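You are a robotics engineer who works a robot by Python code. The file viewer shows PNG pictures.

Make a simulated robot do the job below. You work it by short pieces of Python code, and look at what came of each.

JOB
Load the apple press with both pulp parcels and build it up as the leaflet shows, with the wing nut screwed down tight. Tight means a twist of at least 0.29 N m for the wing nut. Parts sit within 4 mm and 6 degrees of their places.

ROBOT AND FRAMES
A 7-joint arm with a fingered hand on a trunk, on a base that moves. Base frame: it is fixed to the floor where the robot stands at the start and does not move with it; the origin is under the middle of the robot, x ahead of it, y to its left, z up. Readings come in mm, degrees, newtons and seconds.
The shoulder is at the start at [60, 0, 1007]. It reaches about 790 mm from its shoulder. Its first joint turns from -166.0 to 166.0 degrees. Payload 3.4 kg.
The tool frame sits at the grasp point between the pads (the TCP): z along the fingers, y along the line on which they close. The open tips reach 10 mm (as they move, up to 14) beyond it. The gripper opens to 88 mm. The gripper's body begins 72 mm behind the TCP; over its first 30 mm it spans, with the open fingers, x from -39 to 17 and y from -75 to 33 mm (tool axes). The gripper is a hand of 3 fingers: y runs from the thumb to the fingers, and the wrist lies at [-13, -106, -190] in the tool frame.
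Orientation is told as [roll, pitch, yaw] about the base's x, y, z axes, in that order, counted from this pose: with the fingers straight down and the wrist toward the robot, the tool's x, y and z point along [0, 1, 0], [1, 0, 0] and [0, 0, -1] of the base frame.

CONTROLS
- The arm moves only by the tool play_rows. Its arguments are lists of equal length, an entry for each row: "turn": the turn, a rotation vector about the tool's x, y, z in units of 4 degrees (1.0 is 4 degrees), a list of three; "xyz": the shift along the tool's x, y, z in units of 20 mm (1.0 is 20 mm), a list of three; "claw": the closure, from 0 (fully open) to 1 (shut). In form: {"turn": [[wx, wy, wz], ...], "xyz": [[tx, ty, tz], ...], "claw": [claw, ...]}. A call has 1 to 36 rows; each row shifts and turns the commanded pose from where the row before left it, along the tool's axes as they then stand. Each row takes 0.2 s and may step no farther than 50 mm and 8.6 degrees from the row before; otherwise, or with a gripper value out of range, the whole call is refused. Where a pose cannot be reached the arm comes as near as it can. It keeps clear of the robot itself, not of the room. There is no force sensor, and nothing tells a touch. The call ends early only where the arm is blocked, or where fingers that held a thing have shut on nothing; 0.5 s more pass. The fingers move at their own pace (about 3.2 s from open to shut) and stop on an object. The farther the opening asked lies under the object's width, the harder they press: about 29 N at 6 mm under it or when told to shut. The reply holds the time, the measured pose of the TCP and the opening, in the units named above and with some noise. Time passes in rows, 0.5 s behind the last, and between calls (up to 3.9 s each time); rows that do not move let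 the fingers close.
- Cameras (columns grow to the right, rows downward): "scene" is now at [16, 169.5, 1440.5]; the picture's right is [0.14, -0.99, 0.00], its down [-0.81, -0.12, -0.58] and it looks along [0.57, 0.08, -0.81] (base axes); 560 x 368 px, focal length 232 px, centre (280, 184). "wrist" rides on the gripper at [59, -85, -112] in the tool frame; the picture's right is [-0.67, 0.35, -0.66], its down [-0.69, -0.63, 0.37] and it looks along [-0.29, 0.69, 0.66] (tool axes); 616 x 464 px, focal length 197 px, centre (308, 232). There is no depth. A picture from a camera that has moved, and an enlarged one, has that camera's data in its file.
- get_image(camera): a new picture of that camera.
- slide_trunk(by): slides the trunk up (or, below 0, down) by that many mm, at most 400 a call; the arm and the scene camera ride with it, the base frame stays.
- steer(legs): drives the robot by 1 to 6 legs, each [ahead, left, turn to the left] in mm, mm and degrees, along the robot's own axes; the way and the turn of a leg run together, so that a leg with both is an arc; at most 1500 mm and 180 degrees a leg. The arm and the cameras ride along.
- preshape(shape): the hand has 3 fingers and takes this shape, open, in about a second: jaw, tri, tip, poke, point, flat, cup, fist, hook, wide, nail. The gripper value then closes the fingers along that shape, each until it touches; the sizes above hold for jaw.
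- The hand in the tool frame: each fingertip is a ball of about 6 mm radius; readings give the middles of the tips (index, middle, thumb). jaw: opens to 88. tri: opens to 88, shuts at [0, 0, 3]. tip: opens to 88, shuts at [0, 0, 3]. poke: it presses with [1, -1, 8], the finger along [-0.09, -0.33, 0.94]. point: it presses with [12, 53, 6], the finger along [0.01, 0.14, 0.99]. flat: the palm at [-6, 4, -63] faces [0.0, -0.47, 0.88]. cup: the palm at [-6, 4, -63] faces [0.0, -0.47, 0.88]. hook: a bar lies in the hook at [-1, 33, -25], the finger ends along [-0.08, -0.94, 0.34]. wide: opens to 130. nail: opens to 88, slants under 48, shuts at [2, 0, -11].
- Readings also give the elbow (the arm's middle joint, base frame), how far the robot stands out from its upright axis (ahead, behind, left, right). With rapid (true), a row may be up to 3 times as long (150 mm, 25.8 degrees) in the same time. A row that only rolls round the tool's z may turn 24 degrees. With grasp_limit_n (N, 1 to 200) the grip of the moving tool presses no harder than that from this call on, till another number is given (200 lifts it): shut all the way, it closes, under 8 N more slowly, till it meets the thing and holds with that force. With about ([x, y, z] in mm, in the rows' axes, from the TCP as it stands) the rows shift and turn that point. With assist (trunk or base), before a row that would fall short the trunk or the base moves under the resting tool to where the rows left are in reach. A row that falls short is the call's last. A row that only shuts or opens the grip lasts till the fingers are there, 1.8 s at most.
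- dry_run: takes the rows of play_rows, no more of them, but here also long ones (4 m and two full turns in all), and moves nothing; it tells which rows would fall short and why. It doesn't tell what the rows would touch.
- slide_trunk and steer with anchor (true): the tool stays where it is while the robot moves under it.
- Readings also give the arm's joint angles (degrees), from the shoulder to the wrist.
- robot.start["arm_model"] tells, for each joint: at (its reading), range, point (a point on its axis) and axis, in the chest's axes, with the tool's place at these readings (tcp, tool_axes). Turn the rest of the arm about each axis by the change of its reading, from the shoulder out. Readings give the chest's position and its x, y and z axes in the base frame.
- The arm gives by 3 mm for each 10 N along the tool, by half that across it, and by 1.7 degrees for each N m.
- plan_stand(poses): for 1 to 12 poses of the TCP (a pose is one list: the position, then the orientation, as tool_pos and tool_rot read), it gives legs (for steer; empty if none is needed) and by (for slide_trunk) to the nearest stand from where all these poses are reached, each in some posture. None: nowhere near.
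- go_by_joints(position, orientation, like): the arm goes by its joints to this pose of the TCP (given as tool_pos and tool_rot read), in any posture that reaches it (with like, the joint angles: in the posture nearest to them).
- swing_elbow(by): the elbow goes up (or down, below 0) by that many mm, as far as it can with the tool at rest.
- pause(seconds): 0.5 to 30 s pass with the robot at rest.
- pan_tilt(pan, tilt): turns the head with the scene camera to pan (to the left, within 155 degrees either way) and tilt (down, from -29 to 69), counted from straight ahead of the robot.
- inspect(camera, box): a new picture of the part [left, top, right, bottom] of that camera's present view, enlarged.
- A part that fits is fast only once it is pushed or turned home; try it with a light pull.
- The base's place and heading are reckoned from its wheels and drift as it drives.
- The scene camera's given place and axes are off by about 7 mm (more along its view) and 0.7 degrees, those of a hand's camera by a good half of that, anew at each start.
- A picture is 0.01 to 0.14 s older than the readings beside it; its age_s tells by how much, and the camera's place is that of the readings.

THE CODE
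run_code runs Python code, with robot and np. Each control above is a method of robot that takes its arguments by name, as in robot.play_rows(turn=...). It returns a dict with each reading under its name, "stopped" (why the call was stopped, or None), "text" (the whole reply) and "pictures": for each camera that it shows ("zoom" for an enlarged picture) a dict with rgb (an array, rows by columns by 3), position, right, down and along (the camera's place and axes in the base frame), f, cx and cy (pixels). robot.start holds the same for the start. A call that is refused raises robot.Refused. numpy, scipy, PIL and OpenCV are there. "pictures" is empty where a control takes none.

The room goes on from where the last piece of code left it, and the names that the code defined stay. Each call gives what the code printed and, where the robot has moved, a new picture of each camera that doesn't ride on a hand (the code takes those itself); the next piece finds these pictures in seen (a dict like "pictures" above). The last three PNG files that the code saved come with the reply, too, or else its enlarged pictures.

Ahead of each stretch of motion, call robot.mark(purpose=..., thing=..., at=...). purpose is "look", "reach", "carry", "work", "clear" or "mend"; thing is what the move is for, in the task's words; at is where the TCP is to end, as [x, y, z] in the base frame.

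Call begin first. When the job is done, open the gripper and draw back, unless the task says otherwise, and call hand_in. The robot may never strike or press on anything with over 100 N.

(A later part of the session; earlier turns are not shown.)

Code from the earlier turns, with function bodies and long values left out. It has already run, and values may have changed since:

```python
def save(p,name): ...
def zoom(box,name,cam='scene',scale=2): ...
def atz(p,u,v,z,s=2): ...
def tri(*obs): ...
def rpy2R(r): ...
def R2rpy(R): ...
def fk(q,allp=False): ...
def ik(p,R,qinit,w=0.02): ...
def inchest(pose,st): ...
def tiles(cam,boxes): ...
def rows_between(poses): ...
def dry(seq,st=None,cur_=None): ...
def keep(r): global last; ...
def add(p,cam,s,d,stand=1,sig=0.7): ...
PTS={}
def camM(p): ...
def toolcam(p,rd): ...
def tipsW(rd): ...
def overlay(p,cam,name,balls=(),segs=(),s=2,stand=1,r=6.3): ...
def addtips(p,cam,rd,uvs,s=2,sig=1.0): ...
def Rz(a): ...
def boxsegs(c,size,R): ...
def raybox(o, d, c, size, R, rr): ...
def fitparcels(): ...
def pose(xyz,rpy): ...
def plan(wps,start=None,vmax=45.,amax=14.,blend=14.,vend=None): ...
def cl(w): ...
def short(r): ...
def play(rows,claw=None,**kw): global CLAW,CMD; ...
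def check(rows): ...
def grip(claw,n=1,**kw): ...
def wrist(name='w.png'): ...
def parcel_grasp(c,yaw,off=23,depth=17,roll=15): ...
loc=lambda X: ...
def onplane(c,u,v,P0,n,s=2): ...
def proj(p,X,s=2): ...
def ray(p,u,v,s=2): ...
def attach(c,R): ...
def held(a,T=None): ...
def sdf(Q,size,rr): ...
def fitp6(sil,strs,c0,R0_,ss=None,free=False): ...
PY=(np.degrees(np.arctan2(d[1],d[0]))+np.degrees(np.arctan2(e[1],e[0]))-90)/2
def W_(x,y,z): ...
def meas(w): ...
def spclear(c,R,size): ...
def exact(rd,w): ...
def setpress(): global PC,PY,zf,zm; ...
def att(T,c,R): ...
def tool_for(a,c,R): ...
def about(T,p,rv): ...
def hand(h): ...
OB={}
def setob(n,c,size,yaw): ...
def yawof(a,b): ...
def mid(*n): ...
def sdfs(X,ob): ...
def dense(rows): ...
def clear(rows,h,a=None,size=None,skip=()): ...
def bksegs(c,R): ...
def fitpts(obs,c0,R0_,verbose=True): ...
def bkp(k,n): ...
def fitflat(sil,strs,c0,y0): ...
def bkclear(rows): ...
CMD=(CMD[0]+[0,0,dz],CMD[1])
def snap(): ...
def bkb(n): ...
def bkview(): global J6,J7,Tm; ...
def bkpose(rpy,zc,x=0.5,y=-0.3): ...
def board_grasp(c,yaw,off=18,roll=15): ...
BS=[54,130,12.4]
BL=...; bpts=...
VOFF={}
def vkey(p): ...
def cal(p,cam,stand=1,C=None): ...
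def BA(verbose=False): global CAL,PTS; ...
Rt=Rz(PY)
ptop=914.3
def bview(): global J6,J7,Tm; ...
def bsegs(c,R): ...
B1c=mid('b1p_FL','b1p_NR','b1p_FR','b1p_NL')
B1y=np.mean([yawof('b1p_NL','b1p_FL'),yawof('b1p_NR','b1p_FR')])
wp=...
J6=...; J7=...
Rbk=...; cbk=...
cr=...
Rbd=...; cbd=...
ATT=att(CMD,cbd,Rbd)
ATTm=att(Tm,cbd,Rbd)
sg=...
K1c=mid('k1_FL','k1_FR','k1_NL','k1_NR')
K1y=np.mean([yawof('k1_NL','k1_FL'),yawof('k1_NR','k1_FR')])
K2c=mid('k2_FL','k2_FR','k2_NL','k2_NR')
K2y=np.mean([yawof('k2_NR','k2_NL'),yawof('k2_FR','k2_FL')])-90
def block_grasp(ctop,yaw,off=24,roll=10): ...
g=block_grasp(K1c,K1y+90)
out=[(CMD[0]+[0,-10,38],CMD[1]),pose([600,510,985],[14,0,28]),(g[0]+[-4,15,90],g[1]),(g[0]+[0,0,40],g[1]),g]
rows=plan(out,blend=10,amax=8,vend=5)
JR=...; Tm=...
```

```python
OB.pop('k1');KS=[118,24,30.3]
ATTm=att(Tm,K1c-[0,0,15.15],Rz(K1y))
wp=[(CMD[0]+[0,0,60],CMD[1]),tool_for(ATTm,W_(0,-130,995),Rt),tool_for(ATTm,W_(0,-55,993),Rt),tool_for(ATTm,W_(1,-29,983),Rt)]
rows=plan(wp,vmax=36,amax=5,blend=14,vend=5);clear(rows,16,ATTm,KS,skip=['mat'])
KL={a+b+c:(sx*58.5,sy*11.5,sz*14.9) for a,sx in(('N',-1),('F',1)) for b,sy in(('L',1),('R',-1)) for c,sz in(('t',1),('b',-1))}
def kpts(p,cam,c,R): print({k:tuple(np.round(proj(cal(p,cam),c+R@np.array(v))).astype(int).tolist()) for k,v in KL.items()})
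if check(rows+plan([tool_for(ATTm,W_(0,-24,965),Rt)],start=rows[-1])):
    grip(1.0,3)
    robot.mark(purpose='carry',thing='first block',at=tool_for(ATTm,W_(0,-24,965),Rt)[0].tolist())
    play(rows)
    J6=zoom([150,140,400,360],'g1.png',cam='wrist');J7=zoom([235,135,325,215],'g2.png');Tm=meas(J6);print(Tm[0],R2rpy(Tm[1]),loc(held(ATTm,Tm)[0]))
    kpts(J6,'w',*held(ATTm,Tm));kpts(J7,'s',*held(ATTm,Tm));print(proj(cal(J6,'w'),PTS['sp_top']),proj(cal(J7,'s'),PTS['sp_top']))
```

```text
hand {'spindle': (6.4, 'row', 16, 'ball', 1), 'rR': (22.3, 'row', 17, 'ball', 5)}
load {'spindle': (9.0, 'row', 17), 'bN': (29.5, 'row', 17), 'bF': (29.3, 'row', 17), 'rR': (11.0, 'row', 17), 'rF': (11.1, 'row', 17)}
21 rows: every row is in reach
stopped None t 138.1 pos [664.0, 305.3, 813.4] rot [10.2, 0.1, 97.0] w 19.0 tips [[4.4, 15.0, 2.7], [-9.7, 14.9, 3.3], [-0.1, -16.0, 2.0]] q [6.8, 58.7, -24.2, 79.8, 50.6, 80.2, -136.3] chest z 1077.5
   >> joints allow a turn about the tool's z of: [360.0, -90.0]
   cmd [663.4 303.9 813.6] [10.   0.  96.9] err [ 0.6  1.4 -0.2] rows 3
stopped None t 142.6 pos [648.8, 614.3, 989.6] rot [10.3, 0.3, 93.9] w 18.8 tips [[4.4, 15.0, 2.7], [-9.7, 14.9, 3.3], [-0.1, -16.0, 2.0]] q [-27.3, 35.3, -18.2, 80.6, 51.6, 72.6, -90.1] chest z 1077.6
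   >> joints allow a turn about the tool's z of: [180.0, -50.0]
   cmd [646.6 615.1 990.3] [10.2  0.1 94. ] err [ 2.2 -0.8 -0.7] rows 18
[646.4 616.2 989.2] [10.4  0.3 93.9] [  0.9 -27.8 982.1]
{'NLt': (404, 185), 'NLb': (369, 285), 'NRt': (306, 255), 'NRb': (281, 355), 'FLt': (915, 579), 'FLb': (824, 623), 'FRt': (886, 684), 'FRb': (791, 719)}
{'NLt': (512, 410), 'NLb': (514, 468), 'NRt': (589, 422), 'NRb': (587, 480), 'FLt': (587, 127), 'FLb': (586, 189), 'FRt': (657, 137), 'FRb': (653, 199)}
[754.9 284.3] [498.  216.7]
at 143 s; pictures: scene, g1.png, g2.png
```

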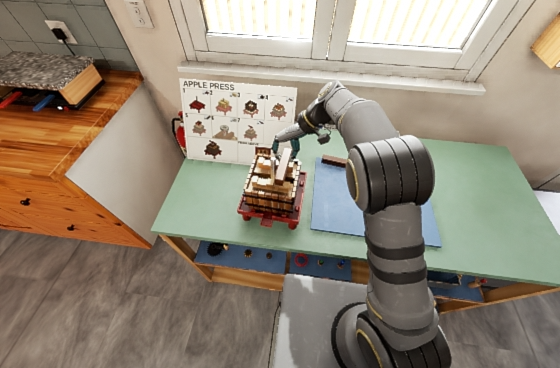

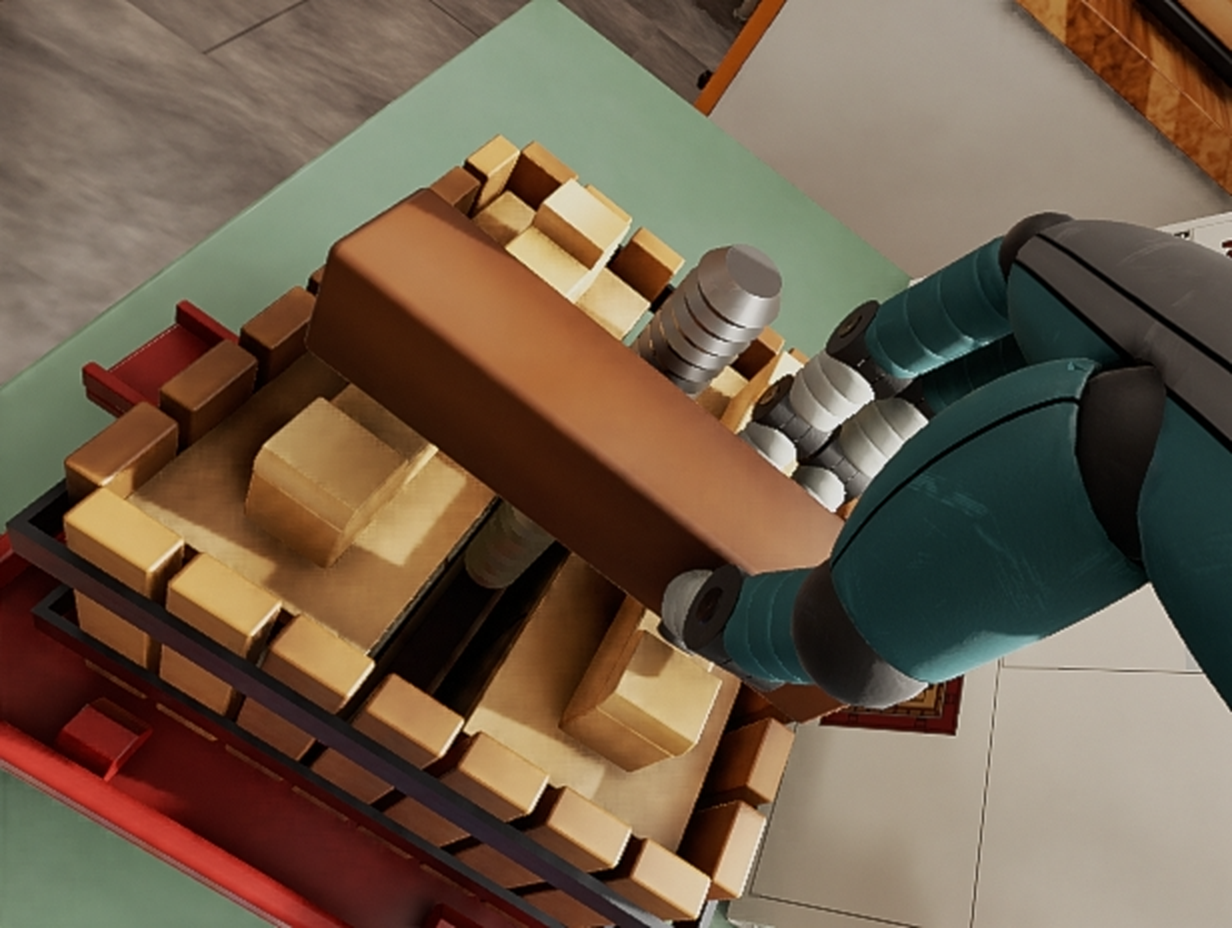

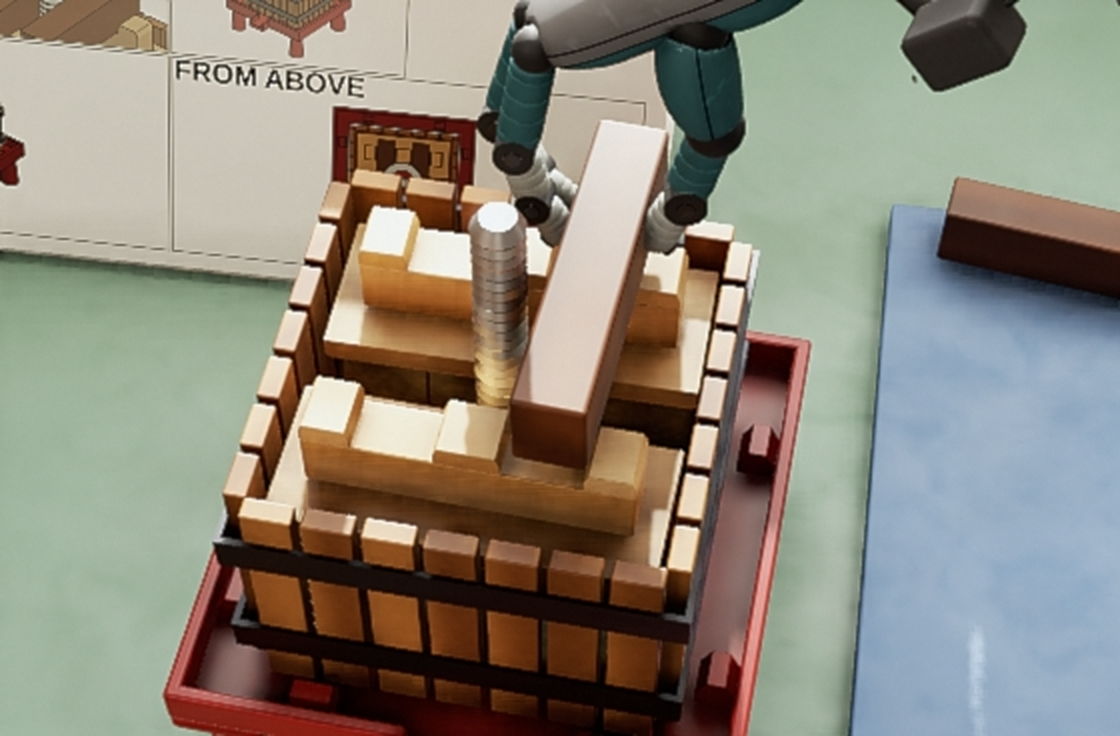

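```python
def locview(p,L):
    VOFF.pop(vkey(p),None);c=cal(p,'w');A=np.eye(3)/1.0**2;b=np.zeros(3)
    for X,uv,sg in L:
        o,d=ray(c,*uv);M=(np.eye(3)-np.outer(d,d))/sg**2;A+=M;b+=M@(X-o)
    VOFF[vkey(p)]=np.linalg.solve(A,b);print('view offset',VOFF[vkey(p)])
BKP=lambda k,n:cbk+Rbk@np.array(bkp(k,n))
locview(J6,[(PTS['sp_top'],(753,271),.3),(BKP('h','NR'),(6,524),.6),(BKP('g','NR'),(31,611),.6),(BKP('t','NL'),(521,151),.6)])
BL.update({'rNR':(-10,-53.7,36.5),'rFR':(10,-53.7,36.5),'rNL':(-10,-39.6,36.5),'rFL':(10,-39.6,36.5),'lNR':(-10,39.6,36.5)})
cf,Rf=fitpts([(J6,'w',2,[(BL['rNR'],(263,447)),(BL['rFR'],(353,510)),(BL['rNL'],(321,397)),(BL['rFL'],(408,460)),(BL['lNL'],(574,179)),(BL['lFL'],(627,221))]),(J7,'s',2,[(BL['lFL'],(316,376)),(BL['lNL'],(302,428)),(BL['mFL'],(450,399)),(BL['rFR'],(645,434))])],W_(-38.5,0,920),Rt);print('front',loc(cf))
cr,Rr=fitpts([(J6,'w',2,[(BL['rNR'],(613,692)),(BL['rFR'],(695,745)),(BL['rNL'],(644,630)),(BL['rFL'],(720,683))]),(J7,'s',2,[(BL['lFL'],(374,207)),(BL['lNL'],(361,251)),(BL['pNL'],(324,340)),(BL['pNR'],(698,395))])],W_(38.5,0,920),Rt);print('rear',loc(cr))
ck,Rk=fitpts([(J6,'w',2,[(KL['NLt'],(424,187)),(KL['NRt'],(330,248)),(KL['NRb'],(305,346))]),(J7,'s',2,[(KL['NLt'],(512,402)),(KL['NRt'],(587,414)),(KL['FLt'],(600,120)),(KL['FRt'],(667,130)),(KL['NLb'],(513,457)),(KL['NRb'],(585,468))])],*held(ATTm,Tm));print('block',loc(ck))
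```

```text
view offset [ 1.5 -2.1 -0.2]
c [580.9 640.4 920.2] rpy [-0.  -2.3  3.4] res [0.6 1.1 0.8 0.4 1.6 1.9 0.1 0.8 0.2 0.3]
front [-37.6   1.3 920.2]
c [655.9 645.  919.4] rpy [-0.4  0.1  4.8] res [0.2 0.3 0.1 0.3 0.1 0.2 0.2 0.1]
rear [ 37.6   0.7 919.4]
c [624.6 613.3 982.5] rpy [ 0.1 -0.2  1.8] res [1.1 0.3 1.  0.8 0.1 0.6 0.4 0.2 1.1]
block [  4.1 -28.8 982.5]
at 143 s; pictures: none, as the robot has not moved
```

```python
ATT=att(CMD,ck,Rk);ATTm=att(Tm,ck,Rk);vo=VOFF[vkey(J6)]
for n,x in(('rR',37.6),('rF',-37.6)): setob(n,W_(x,1,938),[20,108,24],PY)
rows=plan([tool_for(ATT,W_(0.3,-23.4,977),Rt),tool_for(ATT,W_(0.3,-23.4,965),Rt)],vmax=6,amax=3,blend=1.2,vend=1.5);clear(rows,15,ATTm,KS)
if check(rows):
    play(rows);bview();VOFF[vkey(J6)]=vo;sg=boxsegs(W_(0,-23.4,965),KS,Rt);overlay(J6,'w','g1.png',segs=sg);overlay(J7,'s','g2.png',segs=sg)
```

```text
hand {'spindle': (1.8, 'row', 3, 'ball', 0), 'rR': (11.5, 'row', 5, 'ball', 5)}
load {'spindle': (4.5, 'row', 3), 'bN': (13.9, 'row', 5), 'bF': (14.3, 'row', 5), 'rR': (0.8, 'row', 5), 'plR': (24.5, 'row', 5), 'rF': (0.6, 'row', 5), 'plF': (24.3, 'row', 5)}
6 rows: every row is in reach
stopped None t 144.3 pos [645.0, 621.2, 973.5] rot [10.4, 0.3, 95.8] w 19.5 tips [[4.4, 15.0, 2.7], [-9.7, 14.9, 3.3], [-2.9, -16.9, 1.8]] q [-27.3, 37.3, -17.1, 80.5, 51.7, 71.7, -92.2] chest z 1077.6
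   >> joints allow a turn about the tool's z of: [180.0, -50.0]
   cmd [642.3 621.  972.7] [10.4  0.2 96.1] err [2.7 0.2 0.8] rows 6
[  1.9 -26.  964.9] [ 0.  -0.3  3.7]
at 144 s; pictures: scene, g1.png, g2.png
```

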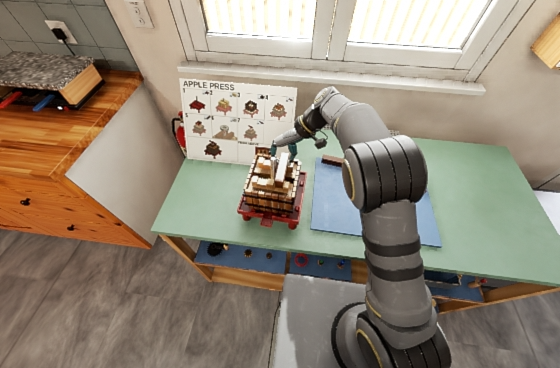

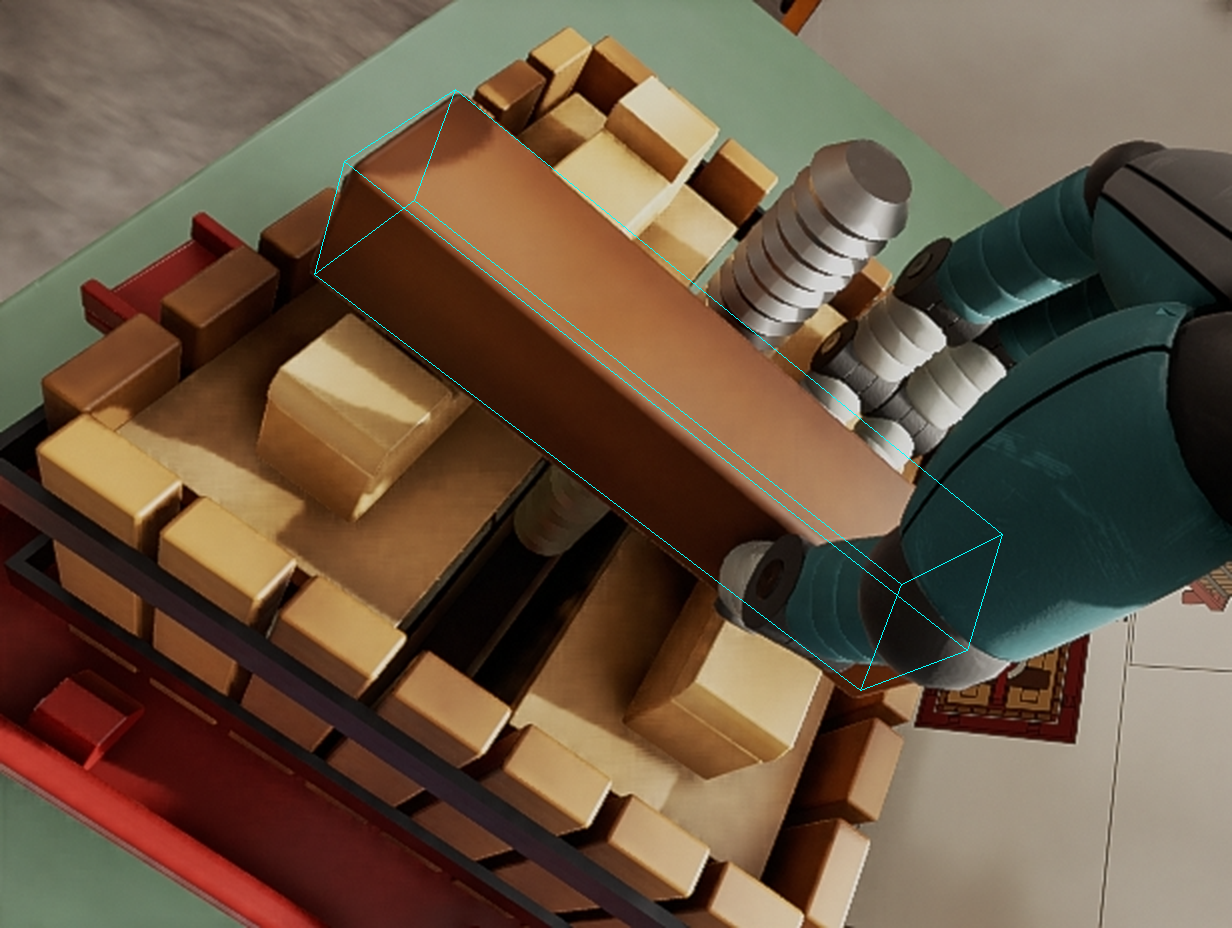

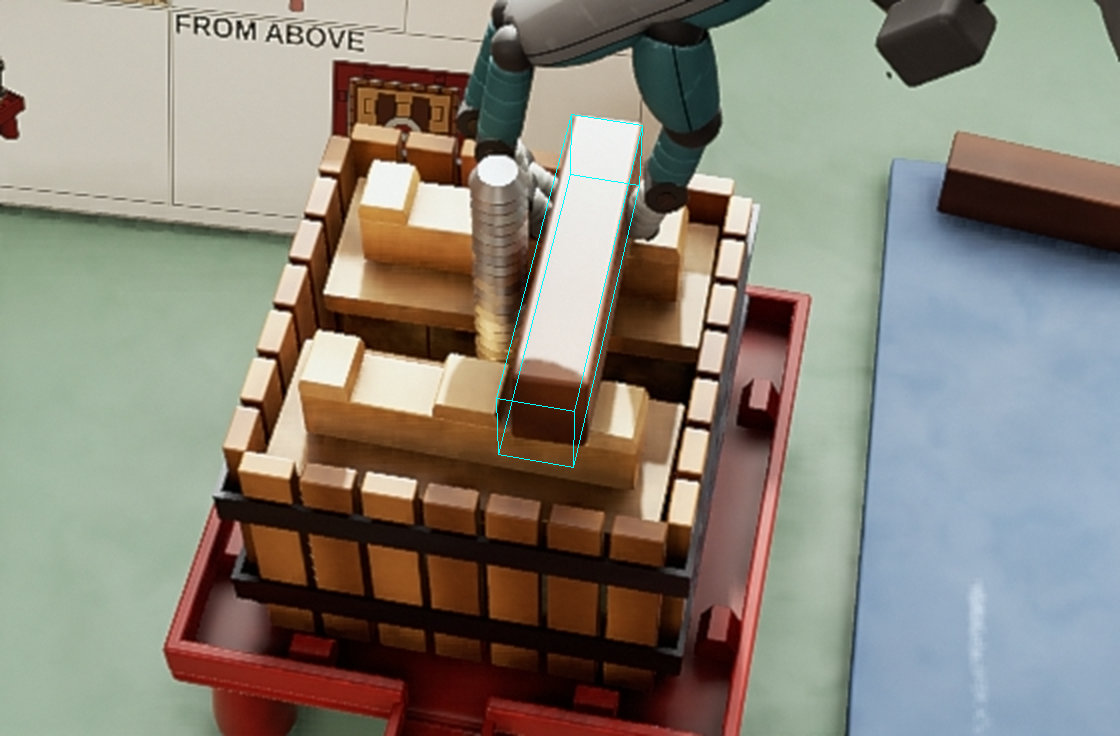

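```python
locview(J6,[(PTS['sp_top'],(880,173),.3),(BKP('g','NR'),(4,560),.6),(BKP('t','NL'),(594,46),.6)])
ck,Rk=fitpts([(J6,'w',2,[(KL['NLt'],(459,93)),(KL['NRt'],(356,165)),(KL['NRb'],(319,272))]),(J7,'s',2,[(KL['NLt'],(511,372)),(KL['NRt'],(588,381)),(KL['FLt'],(576,116)),(KL['FRt'],(642,123)),(KL['NLb'],(511,434)),(KL['NRb'],(583,444))])],W_(1,-25,967),Rt);print('block',loc(ck),[loc(ck+Rk@[x,0,-15.15]) for x in(-38,38)])
K2=zoom([262,165,302,200],'g2.png')
```

```text
view offset [ 1.  -0.3  0.7]
c [622.4 616.9 968.6] rpy [1.2 5.5 5.8] res [2.  0.9 1.4 0.5 0.8 1.  0.3 0.5 0.9]
block [  2.2 -25.  968.6] [array([-37.1, -26. , 957.2]), array([ 38.5, -23.6, 949.9])]
at 144 s; pictures: g2.png
```

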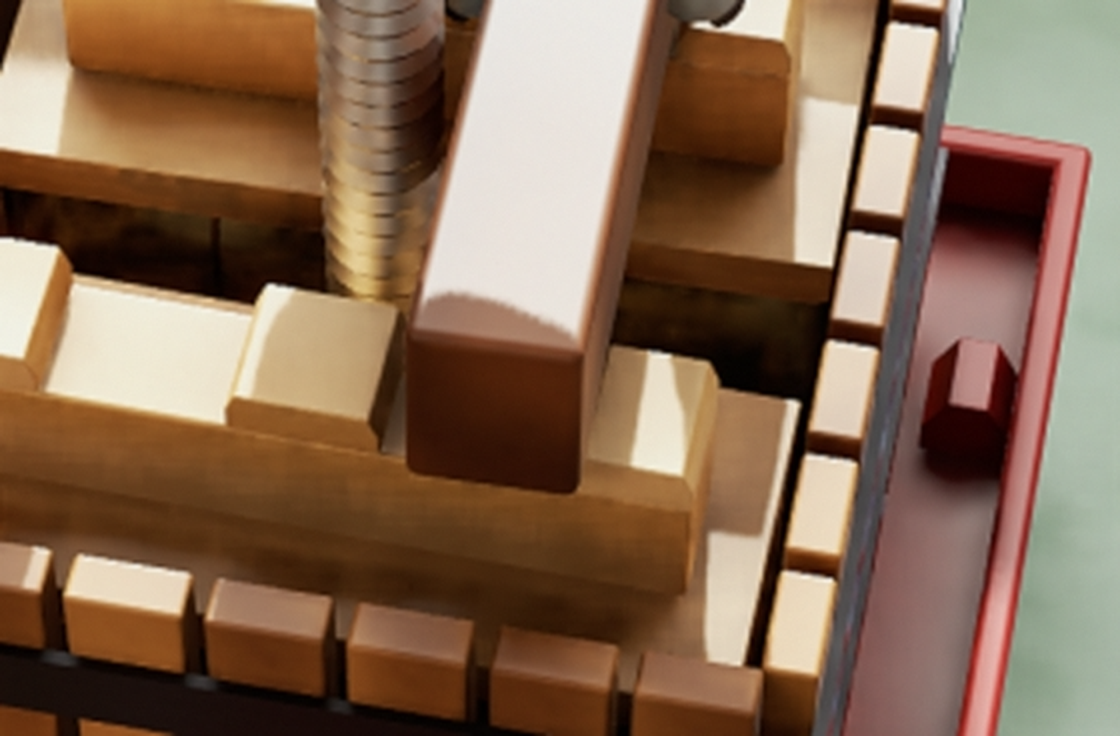

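```python
ATT=att(CMD,ck,Rk);ATTm=att(Tm,ck,Rk);vo=VOFF[vkey(J6)]
pv=ck+Rk@[38,0,-15]
T1=about((CMD[0]+[0,0.3,0.5],CMD[1]),pv,np.array([0,0,-2.2]));T2=tool_for(ATT,W_(0.8,-23.2,965),Rz(PY-0.2))
rows=plan([T1,T2],vmax=8,amax=4,blend=2,vend=3);clear(rows,15)
if check(rows):
    play(rows);bview();VOFF[vkey(J6)]=vo;overlay(J6,'w','g1.png',segs=sg);overlay(J7,'s','g2.png',segs=sg)
```

```text
hand {'spindle': (0.1, 'row', 7, 'ball', 1), 'rR': (10.3, 'row', 7, 'ball', 5)}
8 rows: every row is in reach
stopped None t 146.4 pos [643.1, 621.1, 970.2] rot [5.2, 1.5, 93.9] w 20.0 tips [[5.5, 15.1, 3.0], [-9.7, 14.9, 3.3], [-1.0, -17.2, 1.4]] q [-29.9, 32.5, -17.6, 87.5, 51.1, 63.7, -93.9] chest z 1077.6
   >> joints allow a turn about the tool's z of: [190.0, -60.0]
   cmd [640.4 622.1 971. ] [ 4.9  1.5 94.1] err [ 2.7 -1.  -0.8] rows 8
[  0.8 -23.5 965.5] [0.2 0.3 3.8]
at 146 s; pictures: scene, g1.png, g2.png
```

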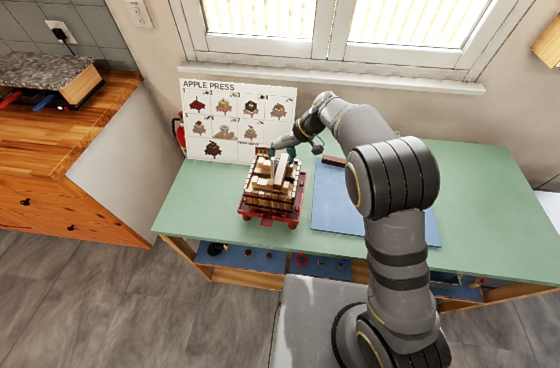

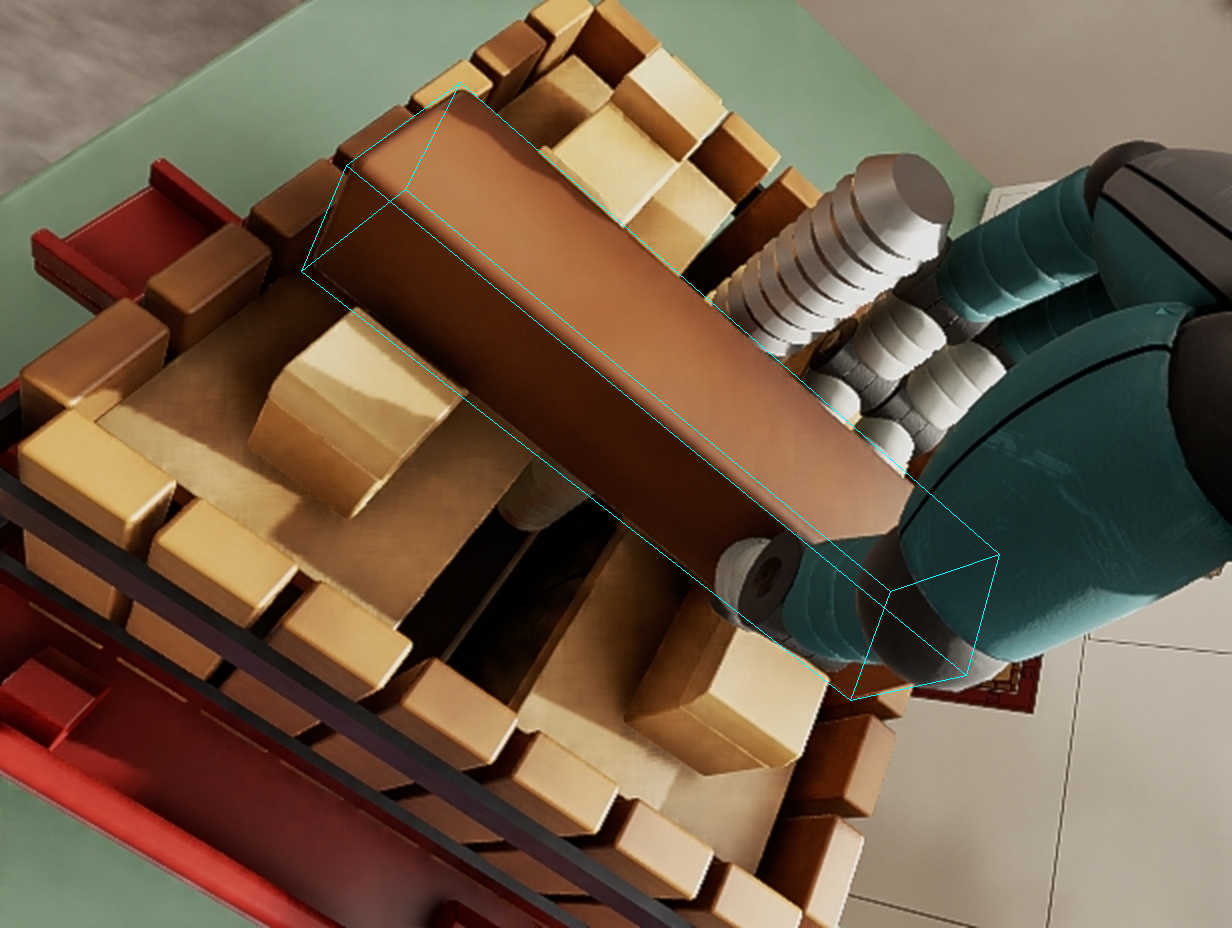

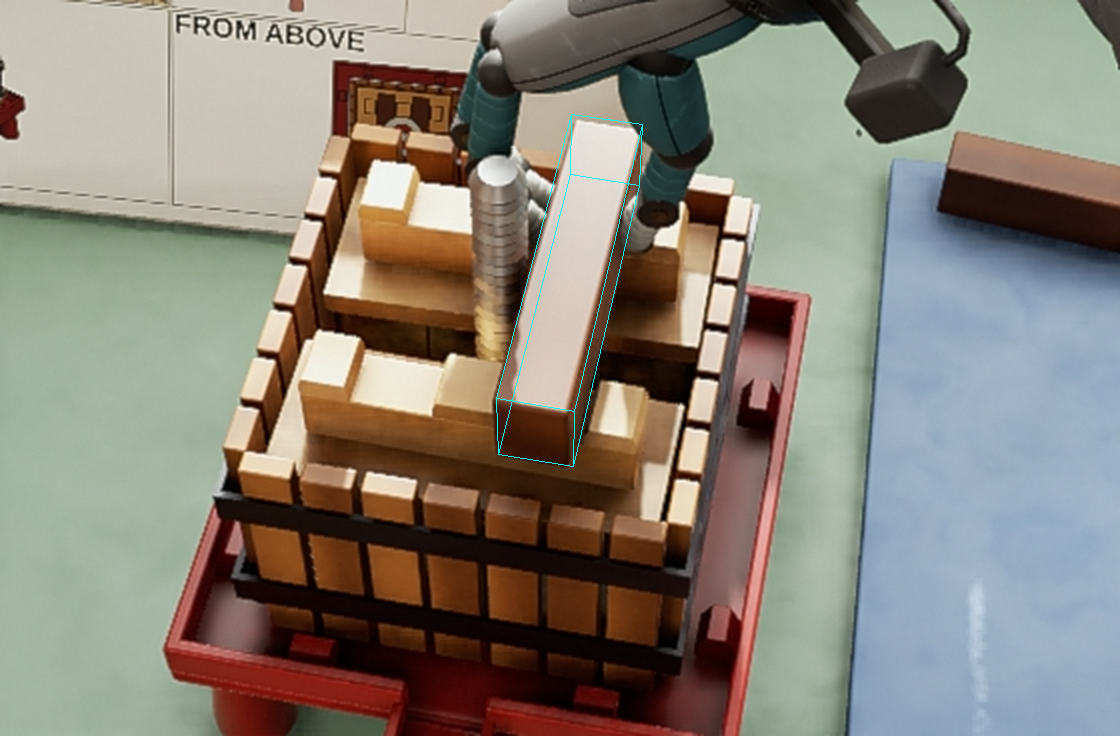

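```python
setob('kR',W_(0.3,-23.4,965),KS,PY)
g=block_grasp(K2c,K2y,off=22)
out=[(CMD[0]+[9,0,36],rpy2R([9,0,94])),pose([720,560,1000],[10,0,60]),(g[0]+[-8,8,90],g[1]),(g[0]+[0,0,40],g[1]),g]
rows=plan(out,blend=9,amax=8,vend=5);clear(rows[:5],21);clear(rows[4:],26)
if check(rows):
    robot.mark(purpose='clear',thing='first block',at=out[0][0].tolist())
    grip(cl(31),1)
    robot.mark(purpose='reach',thing='second block',at=g[0].tolist())
    play(rows,[cl(31)]*4+[cl(40)]*(len(rows)-4))
    W9=wrist();Tm=meas(W9);print(Tm[0],R2rpy(Tm[1]));overlay(W9,'w','w.png',segs=boxsegs(*OB['k2']),s=1)
    JR=robot.inspect(camera='scene',box=[235,140,325,220])['pictures']['zoom'];overlay(JR,'s','g2.png',segs=sg)
```

```text
hand {'spindle': (0.7, 'row', 0, 'ball', 1), 'rR': (12.1, 'row', 0, 'ball', 5), 'kR': (-0.2, 'row', 0, 'ball', 10)}
hand {'spindle': (14.5, 'row', 0, 'ball', 0), 'mat': (10.9, 'row', 17, 'ball', 5), 'k2': (7.0, 'row', 17, 'ball', 10), 'rR': (21.4, 'row', 0, 'ball', 5), 'kR': (-0.1, 'row', 0, 'ball', 5)}
22 rows: every row is in reach
stopped None t 147.9 pos [643.3, 621.2, 970.5] rot [4.9, 1.6, 93.8] w 28.8 tips [[5.1, 21.5, 4.1], [-9.7, 21.3, 3.6], [-1.5, -22.1, 3.4]] q [-29.9, 32.4, -17.5, 87.6, 51.1, 63.6, -94.0] chest z 1077.6
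   >> joints allow a turn about the tool's z of: [190.0, -60.0]
   cmd [640.4 622.1 971. ] [ 4.9  1.5 94.1] err [ 2.9 -0.9 -0.5] rows 1
stopped None t 153.3 pos [845.7, 427.0, 812.6] rot [9.6, 0.1, -1.4] w 38.4 tips [[5.0, 26.0, 3.7], [-8.7, 26.1, 3.7], [0.3, -26.3, 3.4]] q [-16.7, 59.2, -26.6, 80.1, 80.4, 18.8, -50.6] chest z 1077.4
   >> joints allow a turn about the tool's z of: [0.0, -70.0]
   cmd [843.1 428.5 813.5] [10.   0.  -1.4] err [ 2.6 -1.5 -0.9] rows 22
[842.8 426.6 813.7] [ 9.7  0.2 -1.4]
at 153 s; pictures: scene, w.png, g2.png
```

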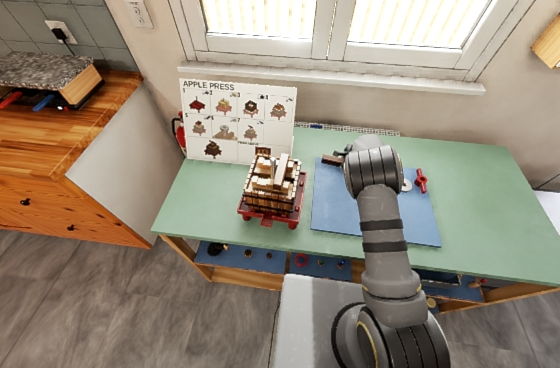

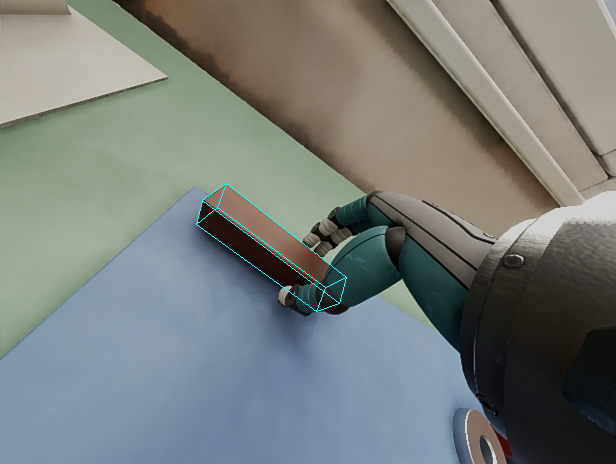

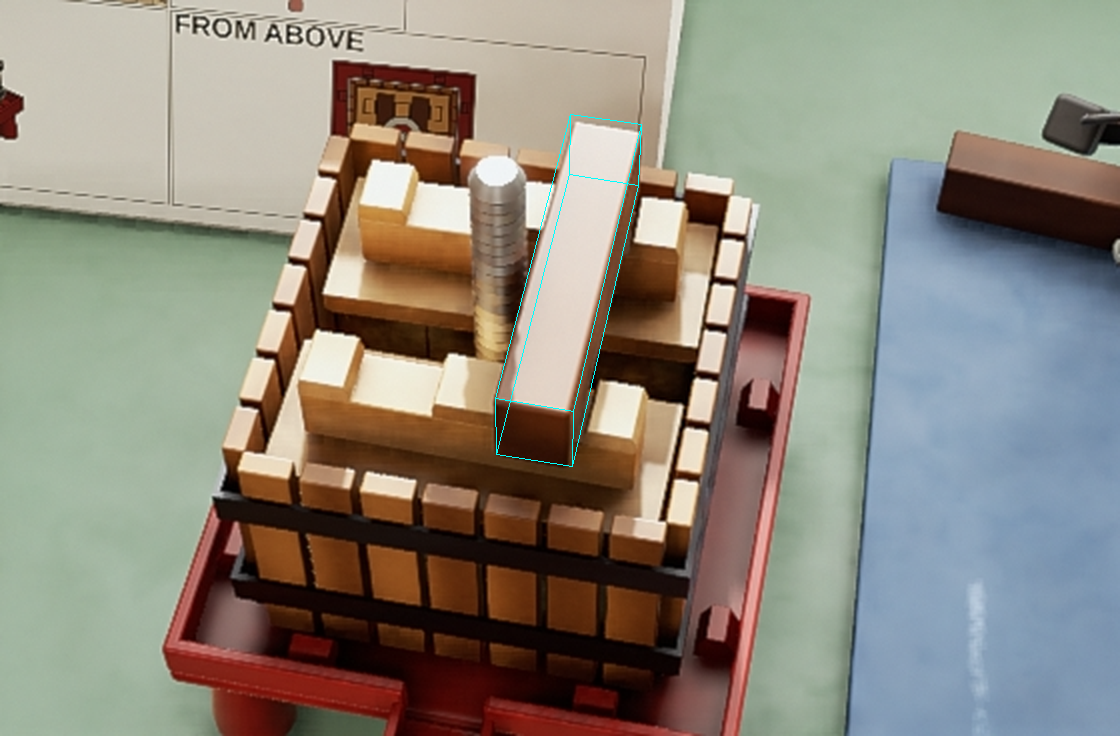

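```python
NS=robot.inspect(camera='scene',box=[385,155,455,205])['pictures']['zoom']
OB.pop('k2')
ATTm=att(Tm,K2c-[0,0,15.15],Rz(K2y-90))
wp=[(CMD[0]+[0,0,60],CMD[1]),tool_for(ATTm,W_(70,-70,1052),Rz(PY-15)),tool_for(ATTm,W_(3,30,1054),Rt),tool_for(ATTm,W_(-2,30,1015),Rt),tool_for(ATTm,W_(-2,28,981),Rt)]
rows=plan(wp,vmax=36,amax=5,blend=11,vend=4);clear(rows,16,ATTm,KS,skip=['mat'])
if check(rows+plan([tool_for(ATTm,W_(0,25,965),Rt)],start=rows[-1])):
    grip(1.0,3)
    robot.mark(purpose='carry',thing='second block',at=tool_for(ATTm,W_(0,25,965),Rt)[0].tolist())
    play(rows)
    J6=zoom([130,140,400,380],'g1.png',cam='wrist');J7=zoom([235,135,325,215],'g2.png');Tm=meas(J6);print(Tm[0],R2rpy(Tm[1]),loc(held(ATTm,Tm)[0]))
    kpts(J6,'w',*held(ATTm,Tm));kpts(J7,'s',*held(ATTm,Tm));print(proj(cal(J6,'w'),PTS['sp_top']),proj(cal(J7,'s'),PTS['sp_top']))
```

```text
hand {'spindle': (6.9, 'row', 27, 'ball', 10), 'rR': (27.8, 'row', 27, 'ball', 5), 'kR': (14.5, 'row', 27, 'ball', 11)}
load {'spindle': (8.0, 'row', 27), 'bN': (26.7, 'row', 27), 'bF': (18.7, 'row', 11), 'bR': (18.6, 'row', 11), 'rR': (15.8, 'row', 27), 'rF': (15.8, 'row', 27), 'kR': (23.8, 'row', 14)}
30 rows: every row is in reach
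stopped None t 155.1 pos [843.8, 427.9, 812.1] rot [9.6, 0.1, -1.4] w 18.0 tips [[4.2, 13.5, 3.7], [-9.2, 15.0, 2.9], [-0.2, -17.6, 2.2]] q [-16.7, 59.0, -26.4, 80.3, 80.6, 18.6, -51.0] chest z 1077.4
   >> joints allow a turn about the tool's z of: [0.0, -70.0]
   cmd [843.1 428.5 813.5] [10.   0.  -1.4] err [ 0.7 -0.6 -1.4] rows 3
stopped None t 161.1 pos [640.4, 671.5, 989.3] rot [9.9, 0.1, 93.9] w 17.3 tips [[4.3, 13.3, 4.3], [-9.2, 15.0, 2.9], [-0.2, -17.6, 2.2]] q [-32.5, 38.8, -17.3, 74.9, 52.4, 69.6, -83.9] chest z 1077.4
   >> joints allow a turn about the tool's z of: [160.0, -40.0]
   cmd [638.5 670.9 988.9] [ 9.7  0.2 94. ] err [1.9 0.6 0.4] rows 28
[640.6 671.8 987.2] [ 9.7  0.3 93.9] [  0.1  28.8 979.4]
{'NLt': (469, 172), 'NLb': (434, 262), 'NRt': (380, 236), 'NRb': (355, 327), 'FLt': (931, 533), 'FLb': (847, 572), 'FRt': (905, 628), 'FRb': (817, 659)}
{'NLt': (326, 387), 'NLb': (334, 444), 'NRt': (401, 399), 'NRb': (407, 457), 'FLt': (418, 108), 'FLb': (423, 170), 'FRt': (486, 118), 'FRb': (488, 180)}
[667.2 473.1] [498.1 216.3]
at 161 s; pictures: scene, g1.png, g2.png
```

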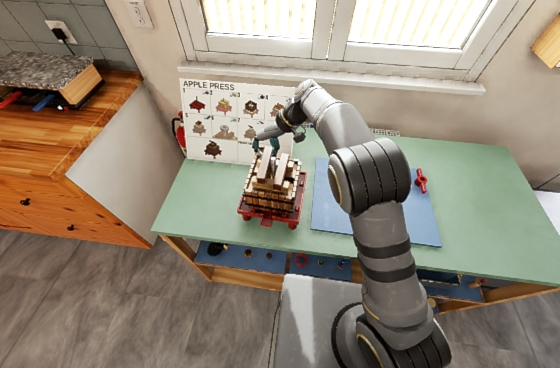

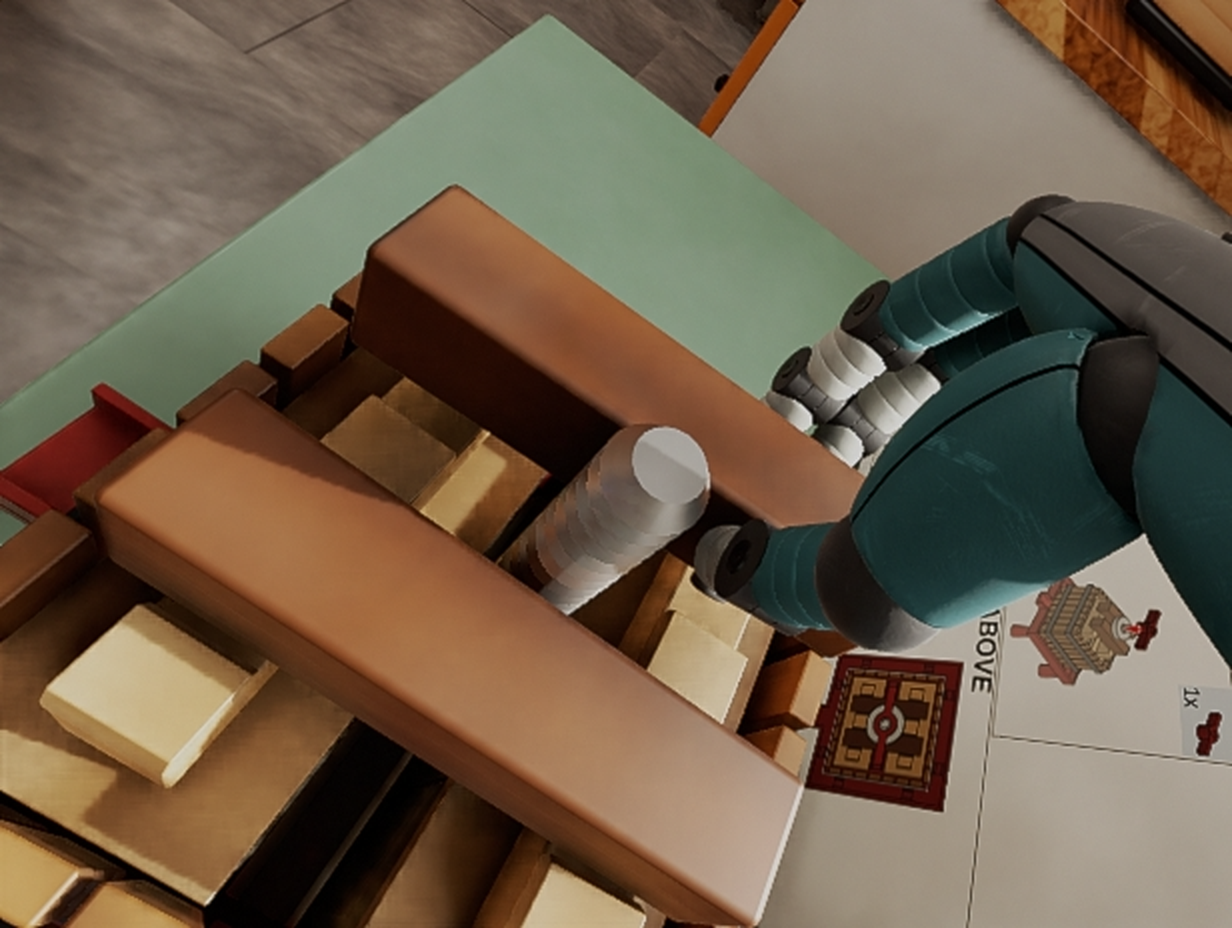

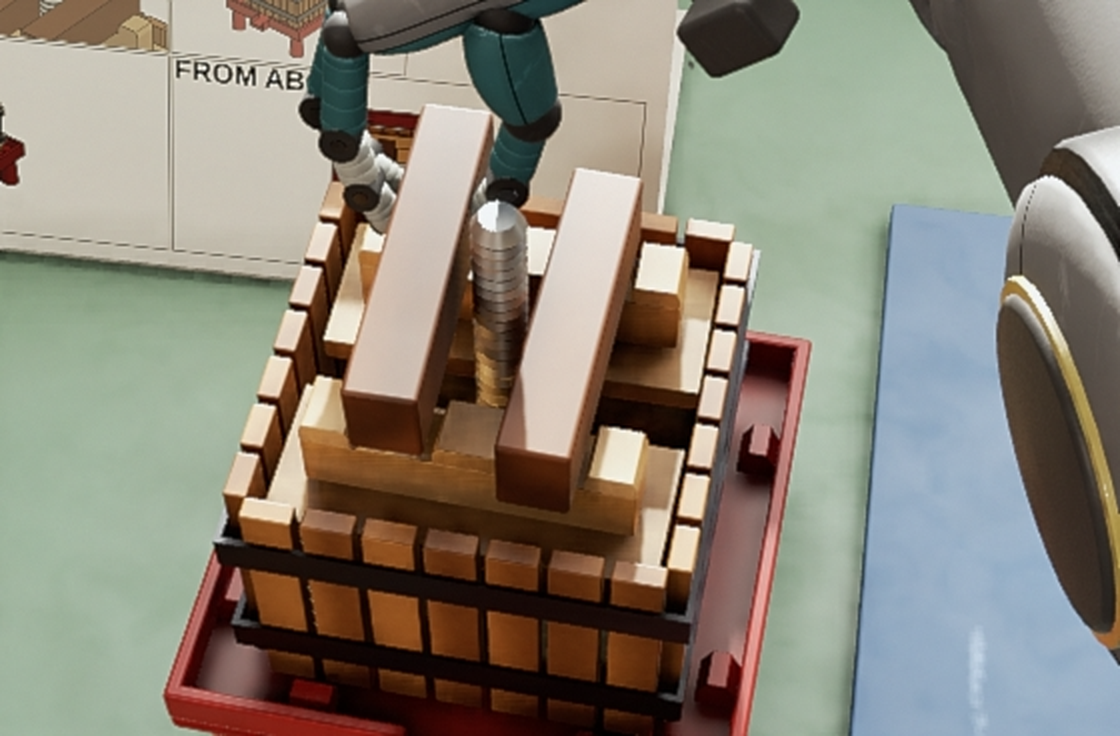

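```python
locview(J6,[(PTS['sp_top'],(670,465),.3),(cf+Rf@BL['mNL'],(372,395),.6),(cr+Rr@BL['mFL'],(747,660),.6),(cf+Rf@BL['rNL'],(138,602),.6)])
ckR,RkR=fitpts([(J6,'w',2,[(KL['NLt'],(239,388)),(KL['NRt'],(98,499)),(KL['FRt'],(757,924)),(KL['FLt'],(806,782))]),(J7,'s',2,[(KL['NLt'],(496,447)),(KL['NRt'],(571,459)),(KL['FLt'],(576,168)),(KL['FRt'],(642,178))])],W_(0,-23.4,965),Rt);print('right block',loc(ckR))
ck,Rk=fitpts([(J6,'w',2,[(KL['NLt'],(455,183)),(KL['NRt'],(369,248)),(KL['NRb'],(349,342))]),(J7,'s',2,[(KL['NLt'],(341,391)),(KL['NRt'],(417,402)),(KL['FLt'],(425,103)),(KL['FRt'],(493,112)),(KL['NLb'],(349,445)),(KL['NRb'],(421,456))])],*held(ATTm,Tm));print('block',loc(ck))
ATT=att(CMD,ck,Rk);ATTm=att(Tm,ck,Rk);vo=VOFF[vkey(J6)]
rows=plan([tool_for(ATT,W_(0,25.3,975),Rz(PY-0.3)),tool_for(ATT,W_(0,25.3,964.6),Rz(PY-0.3))],vmax=5,amax=3,blend=1.2,vend=1.5);clear(rows,16,ATTm,KS)
if np.linalg.norm(loc(ck)-[0,27,979])<5 and check(rows):
    play(rows);bview();VOFF[vkey(J6)]=vo;sg2=boxsegs(W_(0,25.3,964.6),KS,Rt);overlay(J6,'w','g1.png',segs=sg2);overlay(J7,'s','g2.png',segs=sg2)
```

```text
view offset [ 0.2 -1.4  0.2]
c [620.1 619.  962.2] rpy [0.2 0.6 3.4] res [0.1 0.5 0.9 0.4 0.3 0.4 1.1 0.6]
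right block [ -0.  -22.8 962.2]
c [617.5 667.2 980.6] rpy [-0.  -1.8  4.9] res [0.5 0.5 0.2 0.2 0.3 0.2 0.1 0.1 0.2]
block [  0.8  25.5 980.6]
hand {'spindle': (5.9, 'row', 3, 'ball', 10), 'rR': (10.8, 'row', 5, 'ball', 5), 'kR': (0.5, 'row', 5, 'ball', 11)}
load {'spindle': (4.5, 'row', 3), 'bN': (12.8, 'row', 5), 'bF': (16.3, 'row', 5), 'rR': (1.1, 'row', 5), 'plR': (24.8, 'row', 5), 'rF': (1.1, 'row', 5), 'plF': (24.8, 'row', 5), 'kR': (23.2, 'row', 0)}
6 rows: every row is in reach
stopped None t 162.7 pos [638.9, 668.8, 971.8] rot [11.6, 0.4, 92.6] w 17.2 tips [[4.3, 13.3, 4.3], [-9.2, 15.0, 2.9], [-0.2, -17.6, 2.2]] q [-31.8, 40.6, -16.7, 75.4, 53.3, 68.8, -83.8] chest z 1077.4
   >> joints allow a turn about the tool's z of: [160.0, -40.0]
   cmd [638.  670.2 972.2] [11.5  0.2 92.7] err [ 0.9 -1.4 -0.4] rows 6
[  0.2  24.  964.9] [-0.1  0.1  3.5]
at 163 s; pictures: scene, g1.png, g2.png
```

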